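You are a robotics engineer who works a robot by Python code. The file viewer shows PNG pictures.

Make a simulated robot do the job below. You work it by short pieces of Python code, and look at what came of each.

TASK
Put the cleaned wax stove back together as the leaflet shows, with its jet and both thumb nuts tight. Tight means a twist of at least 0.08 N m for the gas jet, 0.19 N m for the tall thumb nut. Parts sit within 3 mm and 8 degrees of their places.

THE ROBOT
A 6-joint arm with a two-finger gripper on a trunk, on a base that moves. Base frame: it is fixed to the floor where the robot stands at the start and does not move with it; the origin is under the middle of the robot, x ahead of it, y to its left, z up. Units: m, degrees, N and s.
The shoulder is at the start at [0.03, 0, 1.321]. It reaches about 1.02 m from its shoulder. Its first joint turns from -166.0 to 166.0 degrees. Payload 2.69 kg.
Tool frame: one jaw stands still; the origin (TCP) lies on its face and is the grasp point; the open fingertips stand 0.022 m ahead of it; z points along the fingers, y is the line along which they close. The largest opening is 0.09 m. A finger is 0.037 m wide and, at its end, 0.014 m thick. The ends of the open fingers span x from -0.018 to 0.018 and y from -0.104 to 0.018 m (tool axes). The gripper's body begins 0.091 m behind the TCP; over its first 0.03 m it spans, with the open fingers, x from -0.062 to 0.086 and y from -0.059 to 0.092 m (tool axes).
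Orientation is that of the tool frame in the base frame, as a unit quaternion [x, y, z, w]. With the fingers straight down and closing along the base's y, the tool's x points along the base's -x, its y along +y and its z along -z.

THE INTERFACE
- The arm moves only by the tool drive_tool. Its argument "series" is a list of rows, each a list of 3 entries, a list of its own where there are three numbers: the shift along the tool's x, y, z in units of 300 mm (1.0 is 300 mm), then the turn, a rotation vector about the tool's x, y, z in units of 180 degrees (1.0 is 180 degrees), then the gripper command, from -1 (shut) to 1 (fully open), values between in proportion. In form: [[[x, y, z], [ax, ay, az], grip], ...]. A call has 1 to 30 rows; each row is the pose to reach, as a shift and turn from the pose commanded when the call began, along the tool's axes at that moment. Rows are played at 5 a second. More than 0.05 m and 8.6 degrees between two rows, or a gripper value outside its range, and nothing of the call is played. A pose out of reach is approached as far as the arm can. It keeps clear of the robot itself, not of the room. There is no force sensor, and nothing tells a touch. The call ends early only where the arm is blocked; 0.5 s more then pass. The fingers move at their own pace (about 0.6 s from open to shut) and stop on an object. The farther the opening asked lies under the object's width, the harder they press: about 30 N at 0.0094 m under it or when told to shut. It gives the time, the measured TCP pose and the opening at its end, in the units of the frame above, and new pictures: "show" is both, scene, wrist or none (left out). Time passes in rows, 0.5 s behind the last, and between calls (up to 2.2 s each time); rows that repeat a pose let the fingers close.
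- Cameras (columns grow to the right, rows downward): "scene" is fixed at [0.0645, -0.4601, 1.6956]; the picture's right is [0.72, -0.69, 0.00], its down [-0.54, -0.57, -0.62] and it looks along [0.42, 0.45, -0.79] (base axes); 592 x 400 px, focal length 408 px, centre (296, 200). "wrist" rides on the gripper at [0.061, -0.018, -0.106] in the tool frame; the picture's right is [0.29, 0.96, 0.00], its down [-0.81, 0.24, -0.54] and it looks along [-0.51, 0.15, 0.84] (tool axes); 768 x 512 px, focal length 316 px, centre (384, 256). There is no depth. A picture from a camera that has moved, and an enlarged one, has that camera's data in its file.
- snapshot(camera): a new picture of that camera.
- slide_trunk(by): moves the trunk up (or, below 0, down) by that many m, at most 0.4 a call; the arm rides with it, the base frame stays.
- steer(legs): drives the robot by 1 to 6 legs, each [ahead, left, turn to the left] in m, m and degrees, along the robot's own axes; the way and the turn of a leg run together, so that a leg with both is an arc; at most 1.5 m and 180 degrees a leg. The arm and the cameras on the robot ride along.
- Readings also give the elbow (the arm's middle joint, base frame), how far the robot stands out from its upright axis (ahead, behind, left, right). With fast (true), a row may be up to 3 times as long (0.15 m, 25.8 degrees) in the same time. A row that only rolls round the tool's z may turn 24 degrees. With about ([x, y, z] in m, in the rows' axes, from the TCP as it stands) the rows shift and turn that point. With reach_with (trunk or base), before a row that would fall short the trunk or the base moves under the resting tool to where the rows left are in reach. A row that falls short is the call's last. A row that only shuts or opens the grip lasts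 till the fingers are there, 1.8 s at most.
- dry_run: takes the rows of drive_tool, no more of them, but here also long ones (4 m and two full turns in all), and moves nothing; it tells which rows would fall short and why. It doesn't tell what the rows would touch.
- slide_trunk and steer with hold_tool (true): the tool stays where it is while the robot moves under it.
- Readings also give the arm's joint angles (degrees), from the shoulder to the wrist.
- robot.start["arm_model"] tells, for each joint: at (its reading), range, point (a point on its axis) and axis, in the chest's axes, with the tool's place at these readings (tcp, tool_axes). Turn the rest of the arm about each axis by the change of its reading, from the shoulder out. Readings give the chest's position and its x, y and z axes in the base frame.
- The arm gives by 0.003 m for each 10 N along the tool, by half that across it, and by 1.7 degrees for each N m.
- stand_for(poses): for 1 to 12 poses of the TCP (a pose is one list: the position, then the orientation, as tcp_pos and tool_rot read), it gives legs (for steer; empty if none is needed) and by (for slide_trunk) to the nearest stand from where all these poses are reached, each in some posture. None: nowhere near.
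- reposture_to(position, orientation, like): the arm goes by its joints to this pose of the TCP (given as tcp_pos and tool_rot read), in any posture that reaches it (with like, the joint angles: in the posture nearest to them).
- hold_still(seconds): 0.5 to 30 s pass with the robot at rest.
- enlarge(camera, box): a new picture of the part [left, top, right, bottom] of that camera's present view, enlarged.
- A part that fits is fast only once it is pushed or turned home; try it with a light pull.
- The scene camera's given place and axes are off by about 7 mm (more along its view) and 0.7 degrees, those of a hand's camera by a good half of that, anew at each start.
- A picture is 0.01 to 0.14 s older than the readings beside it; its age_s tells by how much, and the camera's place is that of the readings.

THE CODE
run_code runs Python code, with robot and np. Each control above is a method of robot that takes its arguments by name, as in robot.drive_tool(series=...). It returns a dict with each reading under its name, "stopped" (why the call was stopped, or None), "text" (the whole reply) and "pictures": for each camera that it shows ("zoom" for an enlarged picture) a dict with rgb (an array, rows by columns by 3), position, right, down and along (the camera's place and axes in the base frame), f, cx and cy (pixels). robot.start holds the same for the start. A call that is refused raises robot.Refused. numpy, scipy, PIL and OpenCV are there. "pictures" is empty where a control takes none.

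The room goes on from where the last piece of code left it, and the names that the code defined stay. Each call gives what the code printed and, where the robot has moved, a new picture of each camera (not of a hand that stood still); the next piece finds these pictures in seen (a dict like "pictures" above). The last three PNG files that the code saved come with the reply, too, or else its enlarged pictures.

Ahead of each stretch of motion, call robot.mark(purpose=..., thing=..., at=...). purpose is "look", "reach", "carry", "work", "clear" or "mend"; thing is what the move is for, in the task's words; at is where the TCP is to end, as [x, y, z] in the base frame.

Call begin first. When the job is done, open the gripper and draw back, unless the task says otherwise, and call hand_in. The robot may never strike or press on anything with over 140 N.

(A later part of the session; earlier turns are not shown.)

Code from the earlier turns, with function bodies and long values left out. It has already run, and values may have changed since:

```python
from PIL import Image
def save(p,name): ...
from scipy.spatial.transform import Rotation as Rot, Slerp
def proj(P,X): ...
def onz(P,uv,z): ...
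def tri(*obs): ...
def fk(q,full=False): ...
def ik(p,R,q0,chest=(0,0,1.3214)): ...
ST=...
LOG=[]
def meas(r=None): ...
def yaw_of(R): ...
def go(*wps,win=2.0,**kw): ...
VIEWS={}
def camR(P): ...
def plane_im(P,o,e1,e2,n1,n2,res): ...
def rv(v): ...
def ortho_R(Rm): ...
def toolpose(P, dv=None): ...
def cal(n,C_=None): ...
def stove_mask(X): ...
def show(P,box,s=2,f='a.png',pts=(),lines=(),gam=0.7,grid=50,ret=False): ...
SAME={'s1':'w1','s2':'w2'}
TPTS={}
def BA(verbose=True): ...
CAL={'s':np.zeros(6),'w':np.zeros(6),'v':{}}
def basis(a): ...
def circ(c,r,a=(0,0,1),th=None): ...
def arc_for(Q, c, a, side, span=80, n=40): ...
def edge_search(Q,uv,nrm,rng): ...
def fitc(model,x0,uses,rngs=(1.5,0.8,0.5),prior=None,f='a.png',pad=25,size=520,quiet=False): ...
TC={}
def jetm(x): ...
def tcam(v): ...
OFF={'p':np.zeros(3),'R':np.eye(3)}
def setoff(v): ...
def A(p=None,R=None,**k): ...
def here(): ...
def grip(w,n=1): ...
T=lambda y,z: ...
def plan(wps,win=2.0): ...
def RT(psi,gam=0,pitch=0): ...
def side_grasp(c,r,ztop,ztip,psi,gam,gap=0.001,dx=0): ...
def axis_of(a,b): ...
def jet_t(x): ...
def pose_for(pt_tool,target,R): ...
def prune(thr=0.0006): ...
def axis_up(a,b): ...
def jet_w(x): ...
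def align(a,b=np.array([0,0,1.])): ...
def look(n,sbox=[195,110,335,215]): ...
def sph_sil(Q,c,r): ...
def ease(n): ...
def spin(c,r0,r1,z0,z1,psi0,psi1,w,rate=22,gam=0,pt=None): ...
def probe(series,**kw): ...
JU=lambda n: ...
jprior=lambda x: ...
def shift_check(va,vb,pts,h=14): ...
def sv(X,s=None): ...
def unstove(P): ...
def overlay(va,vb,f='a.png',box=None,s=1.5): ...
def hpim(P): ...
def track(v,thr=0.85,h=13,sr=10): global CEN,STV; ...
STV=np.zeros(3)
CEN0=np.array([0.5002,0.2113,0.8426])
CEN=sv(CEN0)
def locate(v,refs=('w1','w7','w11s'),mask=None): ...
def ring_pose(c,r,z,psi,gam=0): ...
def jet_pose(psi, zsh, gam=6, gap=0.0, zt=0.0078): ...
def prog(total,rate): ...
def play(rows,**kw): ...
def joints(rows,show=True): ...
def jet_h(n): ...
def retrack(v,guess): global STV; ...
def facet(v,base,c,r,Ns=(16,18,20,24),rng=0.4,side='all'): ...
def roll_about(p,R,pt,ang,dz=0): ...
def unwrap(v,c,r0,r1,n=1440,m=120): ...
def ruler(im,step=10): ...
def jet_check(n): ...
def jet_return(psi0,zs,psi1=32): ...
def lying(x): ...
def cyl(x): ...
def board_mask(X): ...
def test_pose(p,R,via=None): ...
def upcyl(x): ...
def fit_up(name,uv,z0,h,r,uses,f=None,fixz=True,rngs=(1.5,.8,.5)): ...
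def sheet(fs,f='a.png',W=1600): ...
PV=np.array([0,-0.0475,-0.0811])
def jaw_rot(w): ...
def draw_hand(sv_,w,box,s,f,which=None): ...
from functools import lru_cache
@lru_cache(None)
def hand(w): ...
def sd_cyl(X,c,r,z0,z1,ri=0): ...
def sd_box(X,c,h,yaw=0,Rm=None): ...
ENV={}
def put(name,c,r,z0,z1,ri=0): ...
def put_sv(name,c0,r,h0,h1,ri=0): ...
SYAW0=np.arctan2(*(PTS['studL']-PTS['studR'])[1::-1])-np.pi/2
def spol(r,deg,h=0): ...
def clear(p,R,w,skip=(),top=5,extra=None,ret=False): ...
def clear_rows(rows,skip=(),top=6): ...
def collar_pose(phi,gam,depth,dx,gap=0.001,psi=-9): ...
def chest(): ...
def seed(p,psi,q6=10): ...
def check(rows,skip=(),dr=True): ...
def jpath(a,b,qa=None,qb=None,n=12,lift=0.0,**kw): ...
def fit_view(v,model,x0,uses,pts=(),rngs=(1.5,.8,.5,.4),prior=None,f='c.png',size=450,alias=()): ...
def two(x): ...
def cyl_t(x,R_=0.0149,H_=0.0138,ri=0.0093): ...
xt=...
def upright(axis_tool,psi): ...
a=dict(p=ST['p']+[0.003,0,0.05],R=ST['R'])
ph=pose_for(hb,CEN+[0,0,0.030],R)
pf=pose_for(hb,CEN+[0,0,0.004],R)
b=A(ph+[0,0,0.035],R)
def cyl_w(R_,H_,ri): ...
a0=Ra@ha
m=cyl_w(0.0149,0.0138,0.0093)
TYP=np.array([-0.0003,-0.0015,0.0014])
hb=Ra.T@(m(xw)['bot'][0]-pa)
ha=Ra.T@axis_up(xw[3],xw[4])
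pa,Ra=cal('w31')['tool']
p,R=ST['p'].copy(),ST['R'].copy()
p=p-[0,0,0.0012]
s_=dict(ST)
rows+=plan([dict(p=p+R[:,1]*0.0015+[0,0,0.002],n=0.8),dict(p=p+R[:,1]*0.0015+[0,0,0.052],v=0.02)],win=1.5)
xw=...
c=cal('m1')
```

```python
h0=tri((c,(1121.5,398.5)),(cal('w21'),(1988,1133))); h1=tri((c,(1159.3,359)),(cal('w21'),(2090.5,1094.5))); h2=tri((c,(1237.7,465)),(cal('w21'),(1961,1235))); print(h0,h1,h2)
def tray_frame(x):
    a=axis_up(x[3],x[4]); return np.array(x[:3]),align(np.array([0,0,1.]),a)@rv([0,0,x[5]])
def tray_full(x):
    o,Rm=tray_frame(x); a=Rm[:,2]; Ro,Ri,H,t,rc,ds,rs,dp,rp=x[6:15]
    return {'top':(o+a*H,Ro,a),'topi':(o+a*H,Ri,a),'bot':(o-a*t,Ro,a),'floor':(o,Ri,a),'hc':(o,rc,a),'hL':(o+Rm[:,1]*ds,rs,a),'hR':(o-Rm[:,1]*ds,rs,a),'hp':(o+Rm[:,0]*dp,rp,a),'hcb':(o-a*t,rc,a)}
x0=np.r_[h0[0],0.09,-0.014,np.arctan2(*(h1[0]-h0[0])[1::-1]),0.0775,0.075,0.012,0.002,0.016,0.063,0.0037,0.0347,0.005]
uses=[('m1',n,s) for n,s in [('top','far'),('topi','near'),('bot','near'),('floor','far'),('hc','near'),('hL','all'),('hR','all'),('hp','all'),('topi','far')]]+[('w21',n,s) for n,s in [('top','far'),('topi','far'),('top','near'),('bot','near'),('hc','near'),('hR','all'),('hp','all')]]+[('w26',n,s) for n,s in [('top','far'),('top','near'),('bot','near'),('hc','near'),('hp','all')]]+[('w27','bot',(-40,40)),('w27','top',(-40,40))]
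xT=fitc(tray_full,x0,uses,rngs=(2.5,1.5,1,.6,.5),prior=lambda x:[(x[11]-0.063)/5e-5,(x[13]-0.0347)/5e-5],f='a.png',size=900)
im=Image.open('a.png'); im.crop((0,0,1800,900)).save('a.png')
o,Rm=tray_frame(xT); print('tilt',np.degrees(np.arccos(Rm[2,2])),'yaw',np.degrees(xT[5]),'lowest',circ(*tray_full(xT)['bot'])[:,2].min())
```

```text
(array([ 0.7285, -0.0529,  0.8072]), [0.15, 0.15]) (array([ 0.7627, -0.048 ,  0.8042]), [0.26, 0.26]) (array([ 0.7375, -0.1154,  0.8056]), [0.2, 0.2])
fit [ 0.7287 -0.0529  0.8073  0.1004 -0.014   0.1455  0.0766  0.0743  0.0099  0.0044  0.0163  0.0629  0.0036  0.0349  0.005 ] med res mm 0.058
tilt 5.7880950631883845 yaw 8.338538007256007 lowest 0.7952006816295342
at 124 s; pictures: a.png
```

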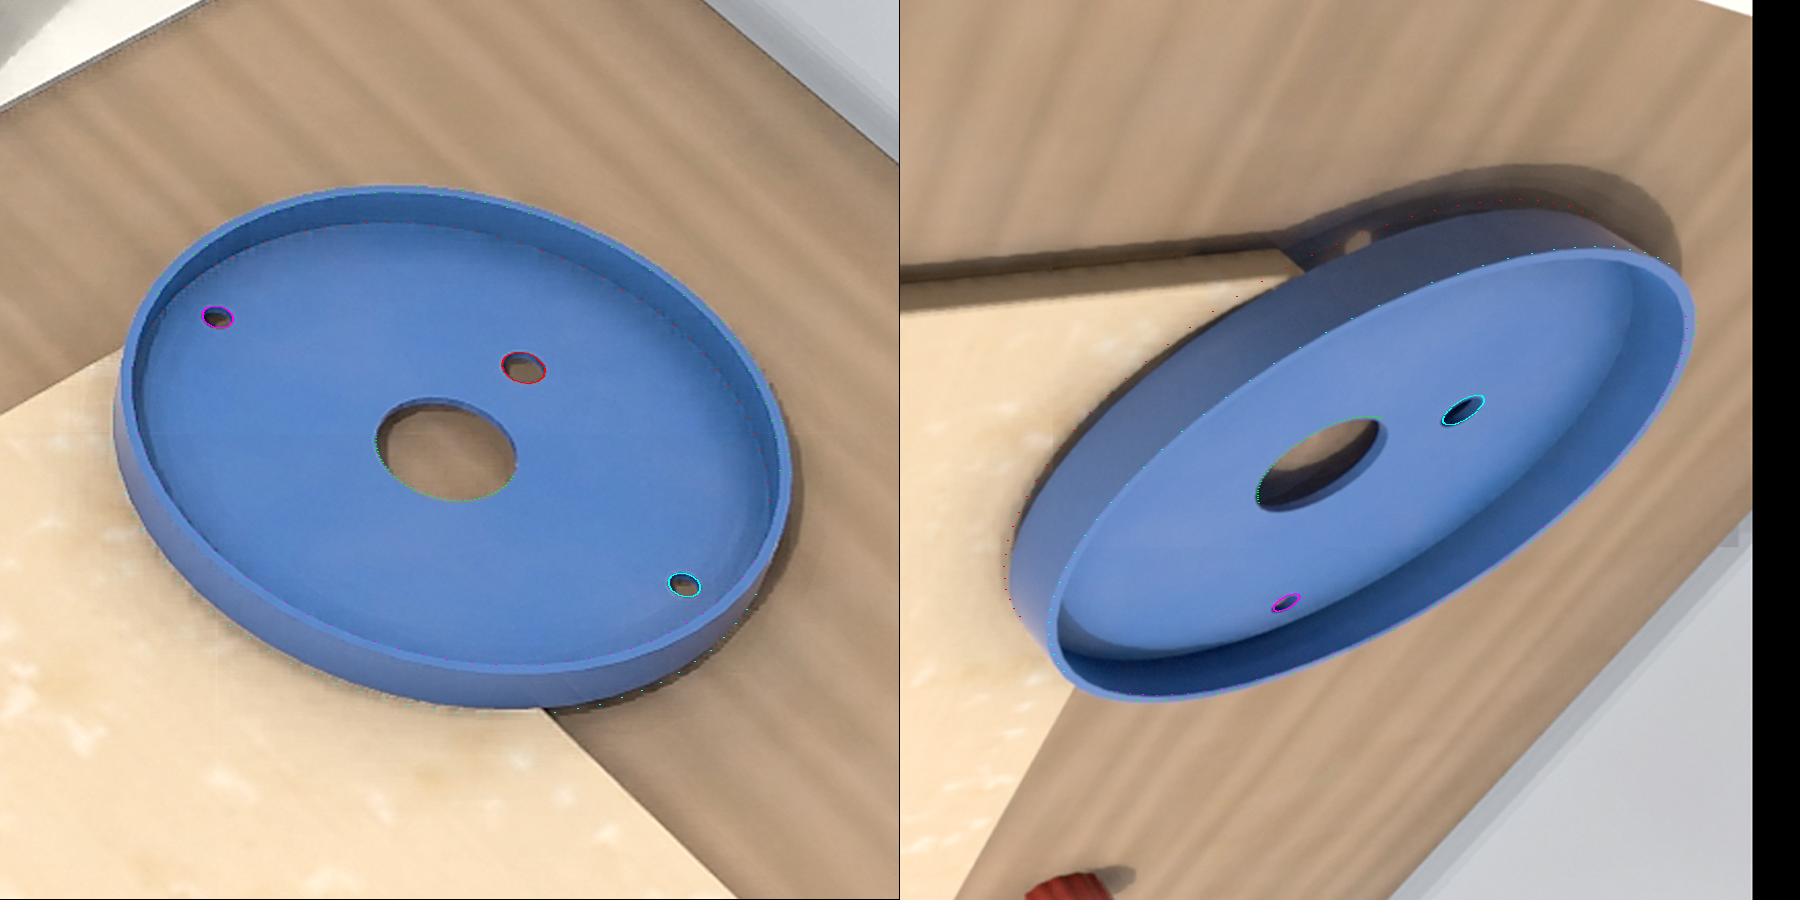

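```python
_hand2=hand
@lru_cache(None)
def hand(w):
    S,Lb=_hand2(w); k=Lb!='edge'; Rj=rv([jaw_rot(w),0,0])
    E=np.array([[*(Rj@(np.array([x,-0.0236,0.0101])-PV)+PV),0.0074] for x in np.linspace(-0.008,0.008,5)])
    return np.vstack([S[k],E]),np.r_[Lb[k],['edge']*5]
TR=dict(Ro=0.0766,Ri=0.0743,H=0.0099,t=0.002)
def tray_sdf(o,Rm):
    def wall(X): return sd_cyl((X-o)@Rm,(0,0),TR['Ro'],-TR['t'],TR['H'],TR['Ri'])
    def floor(X): return sd_cyl((X-o)@Rm,(0,0),TR['Ro'],-TR['t'],0)
    return {'twall':wall,'tfloor':floor}
def rim_grasp(o,Rm,az,gam=0,gap=0.001,zf=0.0145):
    # tool pose in the tray's frame: fixed pad outside the rim, floor at tool z = zf
    Rl=RT(az-90,gam); rad=np.array([np.cos(np.radians(az)),np.sin(np.radians(az)),0])
    pl=rad*(TR['Ro']+gap+0.0004)-Rl[:,2]*zf
    return o+Rm@pl,Rm@Rl
ENV.pop('tray',None)
oT,RTm=tray_frame(xT); oF=CEN+[0,0,0.002]; RF=rv([0,0,SYAW0+STV[2]])
for az in [-112,-114,-116,-118,-120]:
    p,R=rim_grasp(oT,RTm,az); q,e=ik(A(p,R)['p'],A(p,R)['R'],[10,80,0,60,0,40,-160],chest()); print(az,'q',q.round(1),round(e,1)); print('  pick ',end=''); clear(p,R,0.011,extra=tray_sdf(oT,RTm),top=5)
    p,R=rim_grasp(oF+[0,0,0.007],RF,az,gap=-0.0008); print('  place',end=' '); clear(p,R,0.003,top=4); print('  open ',end=' '); clear(p,R,0.011,top=4)
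S,Lb=hand(0.003); print(S[Lb=='edge'][2],S[Lb=='tip'][3])
```

```text
-112 q [   9.6   89.7    0.    42.4   -3.3   53.6 -172. ] 15.7
  pick tfloor/tip -2.0  table/fixed 0.8  twall/fixed 0.9  board/fixed 8.6  shield/lamp 96.8
  place studR/tip -1.0  stove/fixed 1.0  sock2/fixed 9.7  collar/back 27.2
  open  studR/tip -0.3  stove/fixed 1.0  sock2/fixed 9.7  collar/back 19.8
-114 q [  10.1   89.4    0.    43.    -2.2   53.4 -172. ] 8.5
  pick tfloor/tip -2.0  twall/fixed 0.9  table/fixed 1.1  board/fixed 5.6  shield/lamp 96.0
  place stove/fixed 1.0  studR/tip 1.2  sock2/fixed 7.0  collar/back 27.2
  open  stove/fixed 1.0  studR/tip 1.3  sock2/fixed 7.0  collar/back 19.8
-116 q [  10.5   88.9    0.    44.    -1.1   52.9 -172. ] 1.4
  pick tfloor/tip -2.0  twall/fixed 0.9  table/fixed 1.4  board/fixed 2.6  shield/lamp 95.0
  place stove/fixed 1.0  studR/tip 3.4  sock2/fixed 4.3  collar/back 27.2
  open  stove/fixed 1.0  studR/tip 3.0  sock2/fixed 4.3  collar/back 19.8
-118 q [  10.6   88.3    0.    45.3   -0.8   52.2 -170.4] 0.0
  pick tfloor/tip -2.0  board/fixed -0.3  twall/fixed 0.9  table/fixed 1.7  shield/lamp 93.6
  place stove/fixed 1.0  sock2/fixed 1.4  studR/tip 5.5  collar/back 27.2
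  open  stove/fixed 1.0  sock2/fixed 1.4  studR/tip 4.7  collar/back 19.8
-120 q [  10.5   87.8    0.    46.6   -0.8   51.5 -168.3] 0.0
  pick board/fixed -3.0  tfloor/tip -2.0  twall/fixed 0.9  table/fixed 2.0  shield/lamp 92.5
  place sock2/fixed -1.3  stove/fixed 1.0  studR/tip 7.7  collar/back 27.2
  open  sock2/fixed -1.3  stove/fixed 1.0  studR/tip 6.5  collar/back 19.8
[ 0.     -0.011   0.0058  0.0074] [ 0.     -0.0148  0.0044  0.0094]
at 124 s; pictures: none, as the robot has not moved
```

```python
def rim_grasp(o,Rm,az,gam=0,gap=0.001,w=0.0075,dz=0):
    Rl=RT(az-90,gam); rad=np.array([np.cos(np.radians(az)),np.sin(np.radians(az)),0])
    cpt=rad*(TR['Ro']+gap+0.0004)+[0,0,-TR['t'] if gam<=0 else TR['H']]    # point that lies in the pad's plane
    S,Lb=hand(w); cap=S[Lb=='tip'][3]
    s=(cpt[2]+(Rl@cap[:3])[2]-cap[3]-dz)/Rl[2,2]       # capsule bottom dz above the floor
    return o+Rm@(cpt-Rl[:,2]*s),Rm@Rl
for gam in [0,-3,-5,-7]:
  for az in [-115,-116.5]:
    p,R=rim_grasp(oT,RTm,az,gam,w=0.008); q,e=ik(A(p,R)['p'],A(p,R)['R'],[10,80,0,60,0,40,-160],chest())
    S,Lb=hand(0.0045); ec=(p+R@S[Lb=='edge'][2,:3]-oT)@RTm; ft=(p+R@[0,0.002,0.0225]-oT)@RTm
    print(gam,az,'q',q.round(1),round(e,1),'contact under rim top %.1f'%((TR['H']-ec[2])*1000),'tip under bottom %.1f'%((-TR['t']-ft[2])*1000)); print('  pick ',end=''); clear(p,R,0.008,extra=tray_sdf(oT,RTm),top=5)
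    X=p+S[:,:3]@R.T; S8,L8=hand(0.008); X=p+S8[:,:3]@R.T; d=tray_sdf(oT,RTm)['twall'](X)-S8[:,3]; print('     moving-wall %.1f'%(d[L8!='fixed'].min()*1000))
    p,R=rim_grasp(oF+[0,0,-TR['t']-ft[2]+0.0005],RF,az,gam,gap=-0.0008,w=0.008); print('  place',end=' '); clear(p,R,0.0045,top=4)
```

```text
0 -115 q [  10.3   89.     0.    43.6   -1.6   53.2 -172. ] 4.9 contact under rim top 0.7 tip under bottom 4.9
  pick tfloor/tip -0.0  twall/fixed 0.9  table/fixed 2.3  board/fixed 4.2  shield/lamp 96.7
     moving-wall 4.4
  place stove/fixed 0.5  studR/tip 1.9  sock2/fixed 5.7  collar/back 25.6
0 -116.5 q [  10.6   88.6    0.    44.5   -0.8   52.8 -171.9] 0.0 contact under rim top 0.7 tip under bottom 4.9
  pick tfloor/tip -0.0  twall/fixed 0.9  board/fixed 2.0  table/fixed 2.6  shield/lamp 95.6
     moving-wall 4.4
  place stove/fixed 0.5  sock2/fixed 3.5  studR/tip 3.5  collar/back 25.6
-3 -115 q [  10.6   88.9    0.    44.1    0.2   52.6 -172. ] 16.1 contact under rim top 1.1 tip under bottom 6.0
  pick tfloor/tip -0.0  twall/fixed 0.9  table/fixed 1.1  board/fixed 4.1  shield/lamp 89.9
     moving-wall 4.0
  place stove/fixed 0.3  studR/tip 2.0  sock2/fixed 5.6  collar/back 27.1
-3 -116.5 q [  10.9   88.5    0.    45.     1.    52.  -172. ] 10.9 contact under rim top 1.1 tip under bottom 6.0
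  pick tfloor/tip -0.0  twall/fixed 0.9  table/fixed 1.3  board/fixed 1.9  shield/lamp 88.8
     moving-wall 4.0
  place stove/fixed 0.3  sock2/fixed 3.5  studR/tip 3.7  collar/back 27.1
-5 -115 q [  10.8   89.     0.    43.9    1.4   52.5 -172. ] 23.6 contact under rim top 1.4 tip under bottom 6.7
  pick tfloor/tip 0.0  table/fixed 0.2  twall/fixed 1.1  board/fixed 4.0  shield/lamp 85.3
     moving-wall 3.7
  place stove/fixed 0.1  studR/tip 2.1  sock2/fixed 5.6  collar/back 28.1
-5 -116.5 q [  11.2   88.6    0.    44.9    2.2   51.9 -172. ] 18.4 contact under rim top 1.4 tip under bottom 6.7
  pick tfloor/tip -0.0  table/fixed 0.5  twall/fixed 1.1  board/fixed 1.8  shield/lamp 84.3
     moving-wall 3.7
  place stove/fixed 0.1  sock2/fixed 3.5  studR/tip 3.8  collar/back 28.1
-7 -115 q [  11.1   89.3    0.    43.3    2.6   52.7 -172. ] 31.1 contact under rim top 1.6 tip under bottom 7.4
  pick table/fixed -0.6  tfloor/edge -0.0  twall/fixed 1.3  board/fixed 3.9  shield/lamp 80.6
     moving-wall 3.4
  place stove/fixed -0.0  studR/tip 2.2  sock2/fixed 5.6  collar/back 29.1
-7 -116.5 q [  11.4   88.8    0.    44.5    3.4   52.  -172. ] 26.0 contact under rim top 1.6 tip under bottom 7.4
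  pick table/fixed -0.4  tfloor/edge -0.0  twall/fixed 1.3  board/fixed 1.7  shield/lamp 79.7
     moving-wall 3.4
  place stove/fixed -0.0  sock2/fixed 3.5  studR/tip 3.9  collar/back 29.1
at 124 s; pictures: none, as the robot has not moved
```

```python
for v,t in [('w6',14.6),('w7',17.3),('w8',18.3),('w9',19.1)]:
    TC['t']=tcam(v) if v in SAME.values() or True else None
    x=fitc(lambda x:{'top':((x[0],x[1],0.0055),0.0023,axis_of(0,0.21)),'sh':((x[2],x[3],0.0112),0.0084,axis_of(0,0.21))},[0.0003,-0.007,0.0003,-0.008],[('t','top','all'),('t','sh','far')],rngs=(.8,.4,.3),f=None,quiet=True); print(v,t,(x*1000).round(2))
for v,t in [('w29',116.0),('w30',120.4),('w31',122.4)]:
    TC['t']=tcam(v)
    x=fitc(lambda x:{'top':((x[0],x[1],0.0095),0.0149,axis_of(0.2,0.078)),'bot':((x[2],x[3],0.023),0.0149,axis_of(0.2,0.078))},[0.0043,-0.0144,0.0015,-0.0154],[('t','top','far'),('t','bot',(-45,45))],rngs=(.8,.4,.3),f=None,quiet=True); print(v,t,(x*1000).round(2))
ims=[]
for v,w in [('s12',0.0156),('s14',0.0156),('s16',0.0165),('s13',0.017)]:
    Q=tcam(v); S,Lb=hand(w); u0=proj(Q,S[Lb=='tip'][3,:3]); E=S[Lb=='edge']; Tp=S[Lb=='tip']
    for ln in ([],[np.vstack([sph_sil(Q,e[:3],e[3])[::2] for e in E[[0,-1]]]),np.vstack([sph_sil(Q,e[:3],e[3])[::2] for e in Tp[[0,-1]]])]):
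        ims.append(show(v,[u0[0]-45,u0[1]-45,u0[0]+45,u0[1]+45],5,lines=ln,grid=0,ret=True,gam=0.6))
out=Image.new('RGB',(1800,900)); [out.paste(im,((i//2)*450,(i%2)*450)) for i,im in enumerate(ims)]; out.save('a.png')
```

```text
w6 14.6 [-0.03 -6.77  0.12 -7.88]
w7 17.3 [ 0.1  -6.71  0.13 -7.9 ]
w8 18.3 [ 0.08 -6.72  0.12 -7.85]
w9 19.1 [ 0.09 -6.7   0.12 -7.86]
w29 116.0 [  4.16 -14.36   1.48 -15.43]
w30 120.4 [  4.15 -14.37   1.48 -15.32]
w31 122.4 [  4.27 -14.37   1.87 -15.24]
at 124 s; pictures: a.png
```

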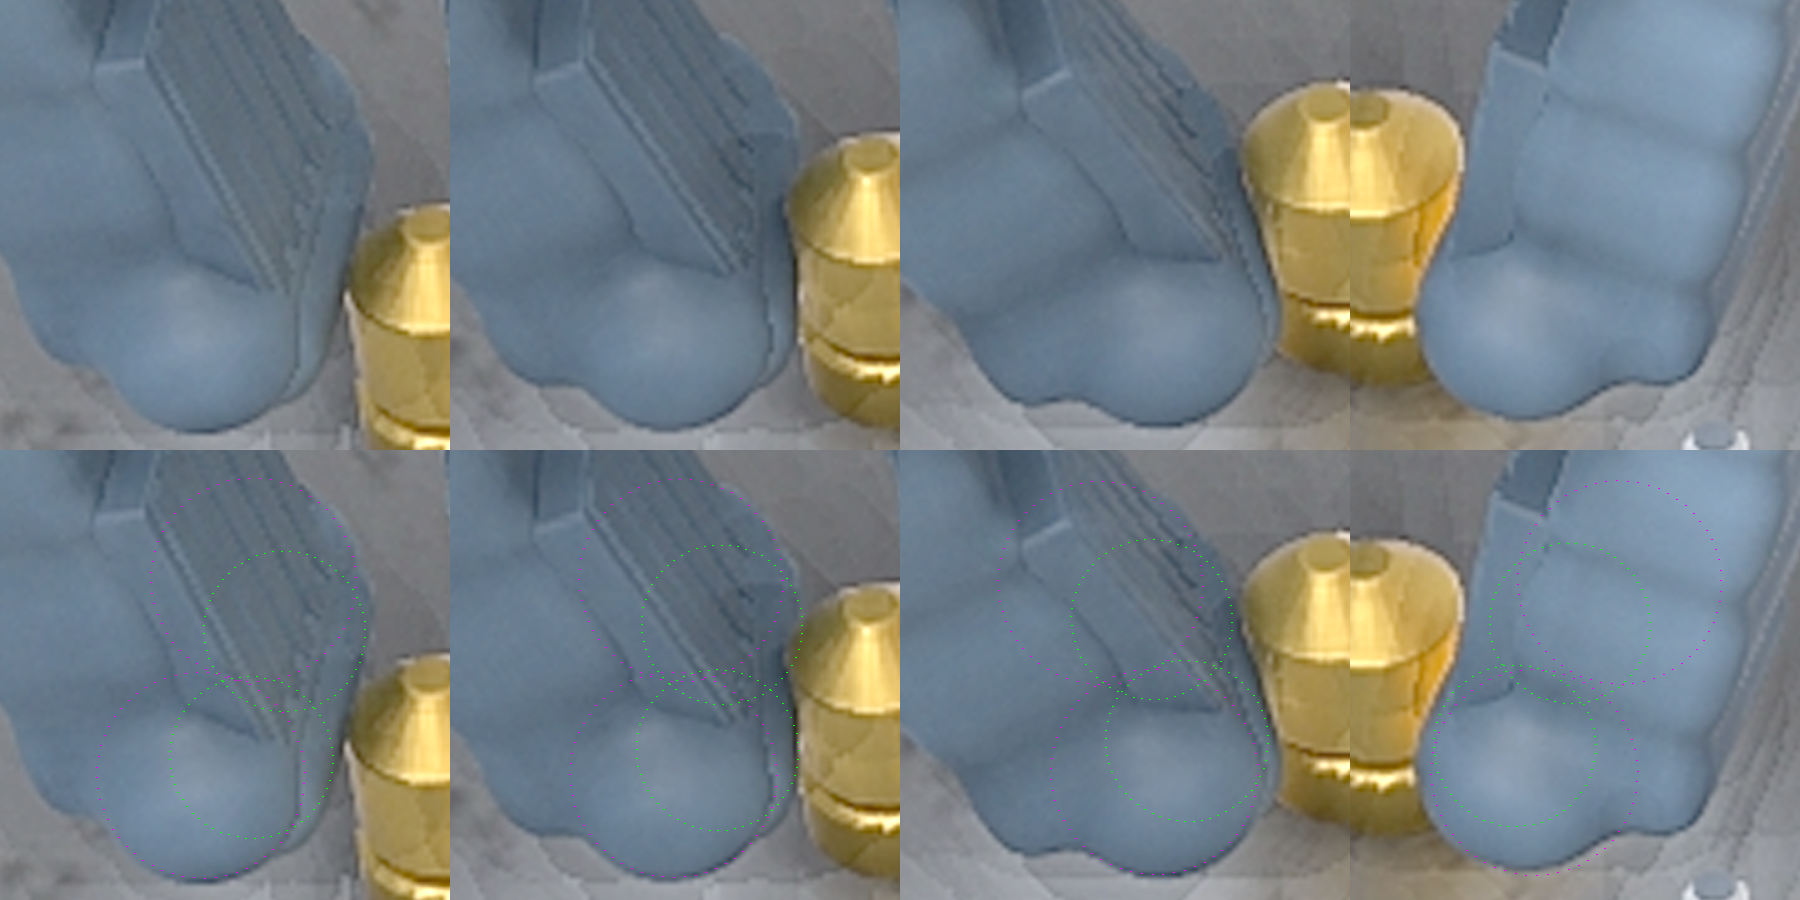

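```python
for v,t in [('w9',19.1),('w10',20.4)]:
    TC['t']=tcam(v)
    x=fitc(lambda x:{'top':((x[0],x[1],0.0055),0.0023,axis_of(0,0.21)),'sh':((x[2],x[3],0.0112),0.0084,axis_of(0,0.21))},[0.0003,-0.007,0.0003,-0.008],[('t','top','all'),('t','sh','far')],rngs=(.8,.4,.3),f=None,quiet=True); print(v,t,(x*1000).round(2))
for i,(p_,R_,r) in enumerate(LOG):
    pm,Rm_=meas(r); pp,RR=fk(r['joint angles']); CA=np.array(r['chest axes']).T
    print(i,r['t'],r['opening'],'yaw %.0f'%yaw_of(R_),'lag reading %.2f'%np.degrees(Rot.from_matrix(Rm_@R_.T).as_rotvec()[2]),'by joints %.2f'%np.degrees(Rot.from_matrix(CA@RR@R_.T).as_rotvec()[2]),((CA@pp+r['chest position']-p_)*1000).round(1),'chest',np.array(r['chest position'])*1000)
for n in ['12','13','15','16','18','19','20','21','22','23','24','25','26']:
    p,R=cal('w'+n)['tool']; pc,Rc=VIEWS['w'+n]['cmd']; print(n,((p-pc)*1000).round(1),np.degrees(Rot.from_matrix(R@Rc.T).as_rotvec()).round(2))
```

```text
w9 19.1 [ 0.09 -6.7   0.12 -7.86]
w10 20.4 [-0.05 -6.52  0.33 -7.9 ]
0 3.8 0.0321 yaw 45 lag reading 0.18 by joints 0.20 [-3.8 -4.2  2.7] chest [   3.     1.8 1320.7]
1 6.2 0.0321 yaw 90 lag reading 0.16 by joints 0.07 [-2.4 -3.8  2.2] chest [   5.3    1.  1320. ]
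2 8.4 0.0091 yaw 90 lag reading 0.13 by joints 0.24 [-2.5 -4.3  3.1] chest [   5.5    1.1 1319.6]
3 11.5 0.0239 yaw 15 lag reading -0.18 by joints -0.29 [-2.5 -2.9  1.8] chest [   5.1    2.2 1320. ]
4 12.9 0.0239 yaw 15 lag reading -0.24 by joints -0.17 [-3.8 -2.2  4.8] chest [   3.3    1.6 1320.7]
5 14.6 0.0154 yaw 15 lag reading -0.12 by joints -0.12 [-2.9 -4.   6.2] chest [   2.5    0.5 1320.8]
6 17.3 0.0154 yaw 25 lag reading 0.01 by joints -0.08 [-2.2 -5.7  2.6] chest [   4.7    1.  1319.8]
7 18.3 0.0154 yaw 25 lag reading 0.15 by joints 0.13 [-3.1 -3.8  3. ] chest [   4.7    0.9 1319.8]
8 19.1 0.0154 yaw 25 lag reading 0.04 by joints -0.07 [-2.4 -3.8  2.9] chest [   4.8    0.8 1319.7]
9 20.4 0.0154 yaw 25 lag reading 0.04 by joints 0.01 [-2.5 -3.5  3. ] chest [   4.7    0.9 1319.7]
10 26.0 0.023 yaw -175 lag reading -0.05 by joints -0.01 [-2.1 -4.   2.1] chest [   4.8    1.  1319.8]
11 27.0 0.0156 yaw -175 lag reading -0.07 by joints -0.10 [-2.4 -4.8  3.6] chest [   4.4    1.1 1319.8]
12 32.9 0.0156 yaw -140 lag reading 0.24 by joints 0.33 [-2.6 -4.8  6.3] chest [   3.3    0.1 1320.6]
13 38.9 0.017 yaw 32 lag reading 0.05 by joints -0.04 [-3.3 -2.7  2.9] chest [   4.     2.6 1320.3]
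14 45.1 0.0156 yaw -144 lag reading 14.04 by joints 13.92 [-0.6 -3.3  5.2] chest [   3.     0.7 1321.5]
15 50.5 0.0216 yaw 35 lag reading 0.17 by joints 0.08 [-0.6 -3.5  3.8] chest [   4.9    2.6 1320.7]
16 55.8 0.0165 yaw -117 lag reading 0.09 by joints 0.30 [-1.5 -3.2  4.1] chest [   4.4    2.5 1320.8]
17 60.5 0.0212 yaw 42 lag reading 0.19 by joints 0.15 [-2.4 -4.7  3.9] chest [   4.7    2.6 1320.8]
18 69.6 0.0163 yaw -175 lag reading 0.03 by joints 0.04 [-1.6 -3.6  3.6] chest [   4.9    2.2 1320.8]
19 75.6 0.013 yaw -140 lag reading 0.09 by joints 0.06 [ 1.4 -4.2  5. ] chest [   4.7    2.  1320.9]
20 79.2 0.0227 yaw -85 lag reading -0.02 by joints -0.12 [-1.5 -4.8  4.1] chest [   4.6    1.7 1320.8]
21 80.4 0.0153 yaw -85 lag reading 0.13 by joints 0.05 [-2.4 -5.   3.1] chest [   4.3    1.7 1320.9]
22 82.1 0.0153 yaw -111 lag reading 0.29 by joints 0.34 [-2.4 -4.   3.6] chest [   4.2    1.4 1320.9]
23 83.0 0.0153 yaw -118 lag reading 0.17 by joints 0.13 [-2.1 -3.3  3.3] chest [   3.1    2.4 1320.3]
24 89.6 0.0154 yaw 32 lag reading 0.01 by joints 0.03 [-1.1 -4.3  3.5] chest [   5.5    1.7 1320.4]
25 91.9 0.0154 yaw -25 lag reading 0.31 by joints 0.36 [-2.4 -4.3  3.1] chest [   4.8    1.8 1320.5]
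26 94.1 0.0153 yaw -70 lag reading 0.43 by joints 0.23 [-1.6 -4.8  3.2] chest [   4.8    1.3 1320.5]
27 95.9 0.0156 yaw -106 lag reading 0.13 by joints 0.16 [-2.1 -4.3  2.9] chest [   5.1    1.6 1320.5]
28 101.9 0.0156 yaw 32 lag reading 0.10 by joints 0.07 [-0.8 -3.5  4. ] chest [   4.8    2.1 1320.5]
29 106.4 0.0156 yaw -106 lag reading 0.13 by joints 0.24 [-1.8 -3.6  3.5] chest [   5.1    1.6 1320.5]
30 109.4 0.0346 yaw -94 lag reading -0.14 by joints -0.14 [-0.4 -4.2  4.3] chest [   5.     1.9 1320.7]
31 113.6 0.0346 yaw -7 lag reading 0.17 by joints 0.07 [-0.3 -3.5  2.7] chest [   3.9    0.4 1320.9]
32 115.0 0.0346 yaw -7 lag reading 0.14 by joints -0.03 [-1.4 -4.8  2.7] chest [   3.    -0.1 1319.9]
33 116.0 0.0284 yaw -7 lag reading -0.05 by joints 0.08 [-3.  -4.6  4. ] chest [   2.6   -0.4 1319.8]
34 120.4 0.0284 yaw 16 lag reading -0.08 by joints -0.18 [-0.3 -5.3  3.6] chest [   4.8    1.3 1320.5]
35 122.4 0.0284 yaw 17 lag reading -0.12 by joints 0.05 [-1.4 -4.8  3. ] chest [   4.8    1.4 1320.5]
36 124.4 0.0335 yaw 17 lag reading -0.12 by joints 0.01 [-0.9 -4.4  3. ] chest [   4.6    1.4 1320.4]
12 [-0.4 -1.   4.5] [0.12 0.12 0.37]
13 [-1.8 -0.3  1. ] [0.18 0.61 0.03]
15 [-0.1 -1.8  1.4] [ 0.12 -0.37  0.13]
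16 [-0.3 -1.3  1.6] [0.25 0.02 0.23]
18 [-0.5 -1.4  1.4] [0.32 0.16 0.02]
19 [-0.5 -0.9  1.1] [ 0.08 -0.14  0.18]
20 [-0.4 -1.   1.1] [-0.   -0.06  0.32]
21 [-0.2 -1.   1.1] [-0.08 -0.05  0.24]
22 [-1.  -1.3  1.4] [-0.12 -0.19  0.05]
23 [-1.8 -0.9  1.4] [-0.18 -0.26  0.43]
24 [-1.6 -1.5  1.3] [-0.04  0.19  0.44]
25 [-0.7 -0.8  1.8] [ 0.2  -0.21  0.15]
26 [-0.6 -0.6  1.9] [0.39 0.06 0.28]
at 124 s; pictures: none, as the robot has not moved
```

```python
TYP=np.array([0.0002,-0.0015,0.0013]); OFF['p']=TYP.copy(); OFF['R']=rv(np.radians([0.15,-0.15,0.0]))
def tray_pick(oT,RTm,gap=0.0012,dz=0):
    p,R=rim_grasp(oT,RTm,-118,0,gap=gap,w=0.0065,dz=dz); d=R[:,0]*0.0015
    if np.linalg.norm((p+d-oT)-RTm[:,1]*-0.063)>np.linalg.norm((p-d-oT)-RTm[:,1]*-0.063): d=-d
    return p+d,R
pg,Rg=tray_pick(oT,RTm); clear(pg,Rg,0.0065,extra=tray_sdf(oT,RTm))
p0,R0_=here(); mid=(p0+pg)/2; mid[2]=0.93
rows=plan([A(mid,RT(88),w=0.0065),A(pg-Rg[:,2]*0.06,Rg),A(pg-Rg[:,2]*0.024,Rg,v=0.015)])
check(rows)
robot.mark(purpose='reach',thing='drip tray',at=list(pg))
play(rows)
look('33',[330,130,430,230]); save(VIEWS['s33'],'a.png')
```

```text
tfloor/tip -0.0  twall/fixed 1.1  board/fixed 1.2  table/fixed 2.1  shield/lamp 94.5
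23 rows; q min [ -22.   59.    0.   47.   -2.   26. -170.] max [11. 86.  0. 99.  9. 54. -5.] end [  11.   86.    0.   47.   -1.   53. -170.] max step [ 2.  3.  0.  6.  2.  4. 11.] err 0.0
path: board/fixed 18.4 @22  table/fixed 26.0 @22  jet/fixed 29.4 @0  studL/fixed 35.3 @0  studR/fixed 35.9 @3  collar/fixed 40.0 @0
every row is in reach
t 130.1 tcp [ 0.7082 -0.1279  0.8503] yaw 160.2 open 0.0069 | meas-cmd mm [ 0.7 -1.8  4. ] deg [ 0.15  0.14 -0.17] q [10.6, 85.5, 0.0, 47.1, -0.2, 53.2, -170.6]
at 130 s; pictures: scene, wrist, a.png
```

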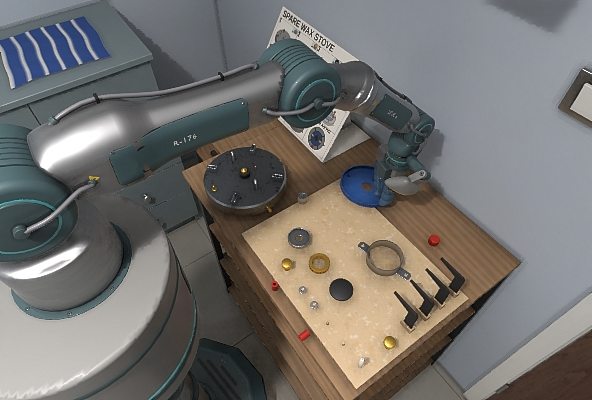

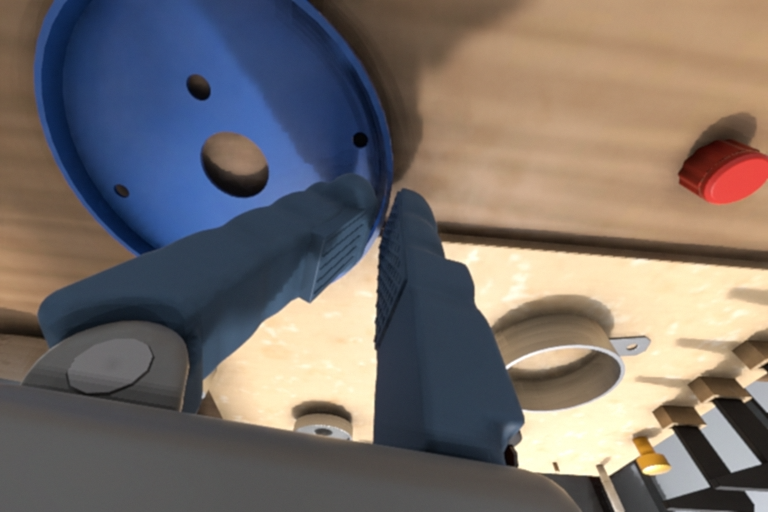

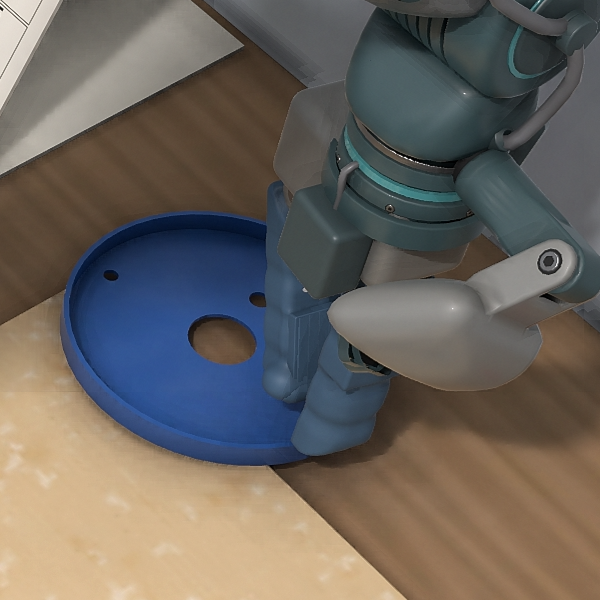

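```python
xT[9]=0.002
uses=[('m1',n,s) for n,s in [('top','far'),('topi','near'),('bot','near'),('floor','far'),('hc','near'),('hL','all'),('hR','all'),('hp','all'),('topi','far')]]+[('w21',n,s) for n,s in [('top','far'),('topi','far'),('hc','near'),('hR','all'),('hp','all')]]
uses33=[('w33',n,s) for n,s in [('hc','all'),('hR','all'),('hL','all'),('hp','all'),('top',(-200,-130)),('top',(30,110)),('topi',(-200,-130)),('topi',(30,110))]]
xT=fit_view('w33',tray_full,xT,uses+uses33,rngs=(1.5,1,.6,.4),prior=lambda x:[(x[11]-0.063)/5e-5,(x[13]-0.0347)/5e-5],size=900)
im=Image.open('c.png'); im.crop((1800,0,2700,900)).save('c.png')
oT,RTm=tray_frame(xT); pa,Ra=cal('w33')['tool']
print('lowest',circ(*tray_full(xT)['bot'])[:,2].min())
t=tcam('s33'); show('s33',[240,290,420,470],5,'a.png',pts=[proj(t,TPTS[n]) for n in ['F2']]+[proj(t,TPTS['K']*[-1,1,1])],grid=20)
```

```text
code76:22: RuntimeWarning: divide by zero encountered in divide
  e,g=edge_search(Q,uv,nr,max(rg*sc,1.5)); data.append((vv,nm,th,e,nr,np.clip(g/np.percentile(g,60),0,1),sc))
code76:22: RuntimeWarning: invalid value encountered in divide
  e,g=edge_search(Q,uv,nr,max(rg*sc,1.5)); data.append((vv,nm,th,e,nr,np.clip(g/np.percentile(g,60),0,1),sc))
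Traceback (most recent call last):
  File "code89", line 4, in <module>
    xT=fit_view('w33',tray_full,xT,uses+uses33,rngs=(1.5,1,.6,.4),prior=lambda x:[(x[11]-0.063)/5e-5,(x[13]-0.0347)/5e-5],size=900)
  File "code76", line 30, in fit_view
    s=least_squares(res,np.r_[x,dv],loss='cauchy',f_scale=max(1.,rg*2),x_scale=0.001); x,dv=s.x[:n],s.x[n:]
ValueError: Residuals are not finite in the initial point.
at 130 s; pictures: none, as the robot has not moved
```

```python
def draw_model(v,m,box,s,f='a.png',keys=None,ret=False,gam=0.7,Q=None,grid=50):
    Q=Q or cal(v); ls=[]
    for k,mm in m.items():
        if keys and k not in keys: continue
        if mm[0] is None: continue
        ls.append(proj(Q,circ(mm[0],mm[1],mm[2],np.linspace(0,2*np.pi,int(np.clip(mm[1]*3000,24,200))))))
    return show(Q,box,s,f=f,lines=ls,ret=ret,gam=gam,grid=grid)
print(VIEWS['w33']['rgb'].shape, VIEWS['s33']['rgb'].shape)
draw_model('w33',tray_full(xT),[0,0,2304,1536],0.6,'a.png',grid=200)
draw_model('s33',tray_full(xT),[0,0,600,600],1.6,'b.png')
```

```text
(1536, 2304, 3) (600, 600, 3)
at 130 s; pictures: a.png, b.png
```

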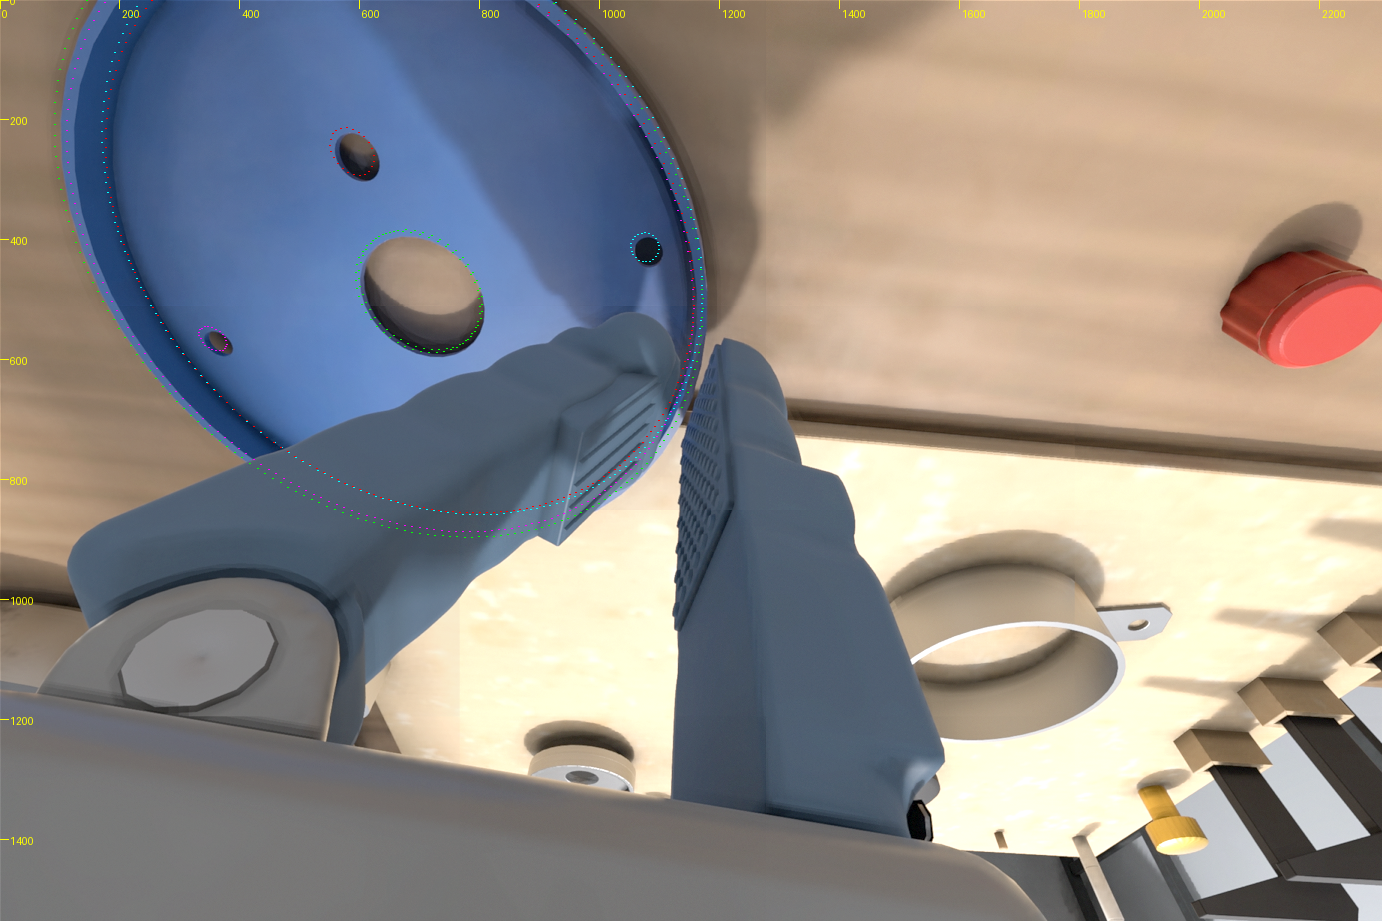

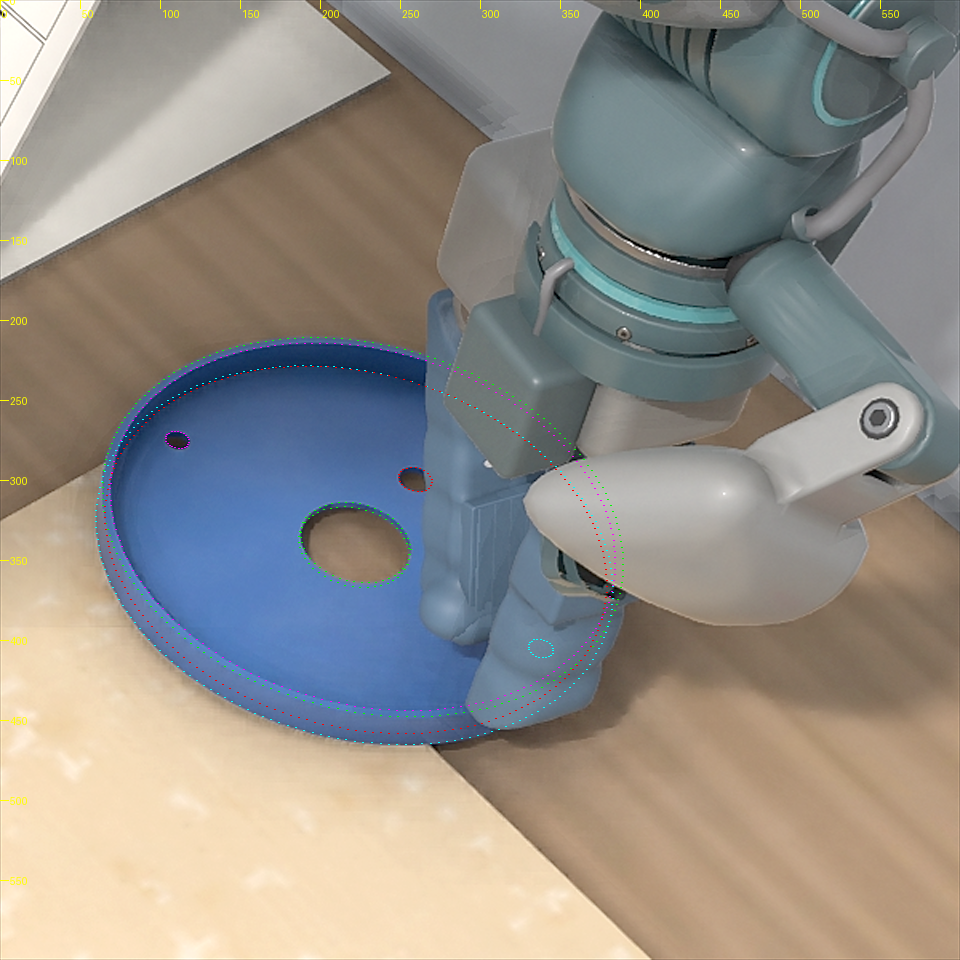

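```python
_es=edge_search
def edge_search(Q,uv,nrm,rng):
    e,g=_es(Q,uv,nrm,rng); H,W=np.asarray(Q['rgb']).shape[:2]
    ins=(uv[:,0]>rng+4)&(uv[:,1]>rng+4)&(uv[:,0]<W-rng-5)&(uv[:,1]<H-rng-5)
    return np.where(ins[:,None],e,uv),np.where(ins,g+1e-6,1e-12)
# which arcs are visible?
Q=cal('w33'); m_=tray_full(xT)
for a in range(-180,180,20): print(a,proj(Q,circ(*m_['top'],arc_for(Q,m_['top'][0],m_['top'][2],(a,a+1),n=1))).round(0),end='; ')
```

```text
-180 [[365. 734.]]; -160 [[506. 826.]]; -140 [[649. 879.]]; -120 [[787. 895.]]; -100 [[916. 876.]]; -80 [[1028.  818.]]; -60 [[1115.  721.]]; -40 [[1165.  584.]]; -20 [[1161.  409.]]; 0 [[1087.  210.]]; 20 [[932.  15.]]; 40 [[ 709. -129.]]; 60 [[ 460. -178.]]; 80 [[ 249. -112.]]; 100 [[123.  43.]]; 120 [[ 91. 239.]]; 140 [[138. 434.]]; 160 [[237. 603.]];
at 130 s; pictures: none, as the robot has not moved
```

```python
uses33=[('w33','hc','all'),('w33','hR','all'),('w33','hL','all'),('w33','hp','all'),('w33','top',(-45,18)),('w33','top',(98,180)),('w33','topi',(98,180))]
usesS=[('s33','top',(-175,-10)),('s33','bot',(-100,10)),('s33','hc','near'),('s33','hL','all')]
CAL['v']['w33']=np.zeros(6)
xT2=fit_view('w33',tray_full,xT,uses+uses33,rngs=(2.5,1.5,.8,.5,.4),size=520)
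print((xT2-xT)*1000)
```

```text
fit [ 0.7285 -0.053   0.8074  0.1011 -0.0153  0.1468  0.0769  0.0743  0.0098  0.0019  0.0163  0.0629  0.0036  0.0349  0.005 ] res 0.038 dv [ 0.87  0.93 -0.01] [-0.01 -0.03 -0.1 ]
OFF [ 1.83 -0.37  2.82] [ 0.18  0.1  -0.28]
[-0.1192 -0.1025  0.1834  0.7283 -1.2918  1.2883  0.2661 -0.0095 -0.0785 -0.1018 -0.0177 -0.0567 -0.0044  0.0161  0.0574]
at 130 s; pictures: c.png
```

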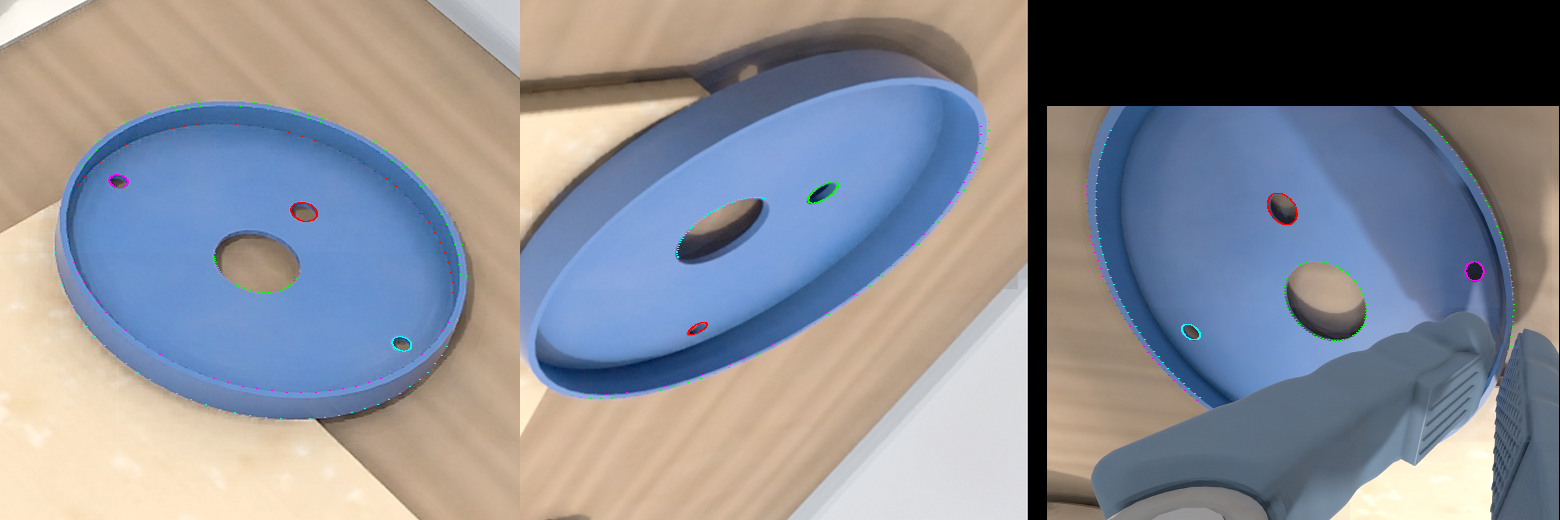

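```python
xT=xT2; TR['Ro']=0.0767
oT,RTm=tray_frame(xT); pg,Rg=tray_pick(oT,RTm)
ph,Rh=here(); print('now',ph,'target',pg,'delta in tool',(Rh.T@(pg-ph)*1000).round(2),'rot',np.degrees(Rot.from_matrix(Rh.T@Rg).as_rotvec()).round(2))
for dz in [0.012,0.006,0.003,0,-0.002]:
    print(dz,end=' '); clear(pg-Rg[:,2]*dz,Rg,0.0065,extra=tray_sdf(oT,RTm))
clear(pg,Rg,0.002,extra=tray_sdf(oT,RTm))
S,Lb=hand(0.0065); print(S[Lb=='tip'],S[Lb=='edge'])
print('tray in tool',Rg.T@(oT-pg),'\n',Rg.T@RTm)
rows=plan([A(pg-Rg[:,2]*0.012,Rg,v=0.012),A(pg,Rg,v=0.008)]); check(rows)
```

```text
now [ 0.7094 -0.1265  0.8491] target [ 0.7053 -0.1276  0.8238] delta in tool [-0.85  1.82 25.57] rot [ 0.08  0.19 -0.35]
0.012 twall/fixed 1.1  tfloor/fixed 5.3  board/fixed 7.1  table/fixed 14.2  shield/fixed 104.4
0.006 twall/fixed 1.1  tfloor/fixed 1.2  board/fixed 2.7  table/fixed 8.2  shield/lamp 99.9
0.003 tfloor/fixed 1.1  twall/fixed 1.1  board/fixed 2.1  table/fixed 5.2  shield/lamp 97.2
0 tfloor/tip -0.0  twall/fixed 1.1  board/fixed 1.2  table/fixed 2.2  shield/lamp 94.5
-0.002 tfloor/tip -2.0  table/fixed 0.2  board/fixed 1.0  twall/fixed 1.1  shield/lamp 92.7
twall/edge -2.1  tfloor/fixed 1.1  board/fixed 1.2  table/fixed 2.2  shield/lamp 94.5
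[[-0.0124 -0.0183  0.0057  0.0094]
 [-0.0083 -0.0183  0.0057  0.0094]
 [-0.0041 -0.0183  0.0057  0.0094]
 [ 0.     -0.0183  0.0057  0.0094]
 [ 0.0041 -0.0183  0.0057  0.0094]
 [ 0.0083 -0.0183  0.0057  0.0094]
 [ 0.0124 -0.0183  0.0057  0.0094]] [[-0.008  -0.0145  0.0072  0.0074]
 [-0.004  -0.0145  0.0072  0.0074]
 [ 0.     -0.0145  0.0072  0.0074]
 [ 0.004  -0.0145  0.0072  0.0074]
 [ 0.008  -0.0145  0.0072  0.0074]]
tray in tool [-0.0015 -0.0783  0.0151] 
 [[ 0.8829 -0.4695 -0.    ]
 [-0.4695 -0.8829  0.    ]
 [-0.     -0.     -1.    ]]
5 rows; q min [  10.   86.    0.   46.   -1.   52. -171.] max [  11.   88.    0.   48.   -1.   53. -170.] end [  11.   88.    0.   46.   -1.   52. -171.] max step [0. 1. 0. 1. 0. 0. 0.] err 0.0
path: board/fixed 1.2 @4  table/fixed 2.2 @4  shield/lamp 94.5 @4  knob/lamp 106.8 @4  leaflet/back 156.5 @0  tube/back 175.1 @4
every row is in reach
at 130 s; pictures: scene, wrist
```

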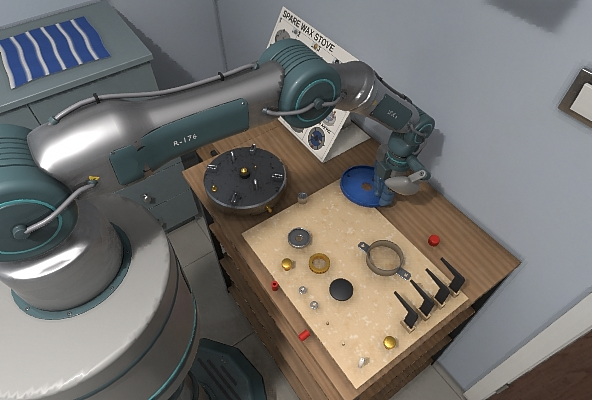

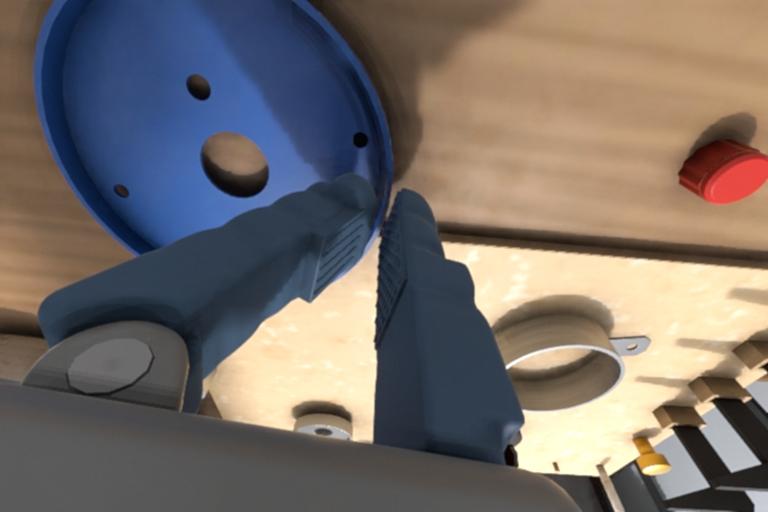

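```python
robot.mark(purpose='reach',thing='drip tray',at=[float(v) for v in pg])
rows=plan([A(pg-Rg[:,2]*0.016,Rg,v=0.012),A(pg+Rg[:,2]*0.0003,Rg,v=0.008)])
play(rows)
look('34',[330,130,430,230])
CAL['v']['w34']=CAL['v']['w33'].copy()
a=draw_model('w34',tray_full(xT),[0,0,1500,1100],0.7,ret=True,grid=200)
b=draw_model('s34',tray_full(xT),[150,250,450,550],2.5,ret=True)
out=Image.new('RGB',(1800,770)); out.paste(a,(0,0)); out.paste(b,(1050,0)); out.save('a.png')
```

```text
t 131.2 tcp [ 0.7054 -0.1276  0.8223] yaw 160.8 open 0.0069 | meas-cmd mm [ 2.  -0.4  1.6] deg [ 0.26 -0.26  0.06] q [10.8, 88.2, 0.0, 45.5, -0.1, 51.5, -171.4]
at 131 s; pictures: scene, wrist, a.png
```

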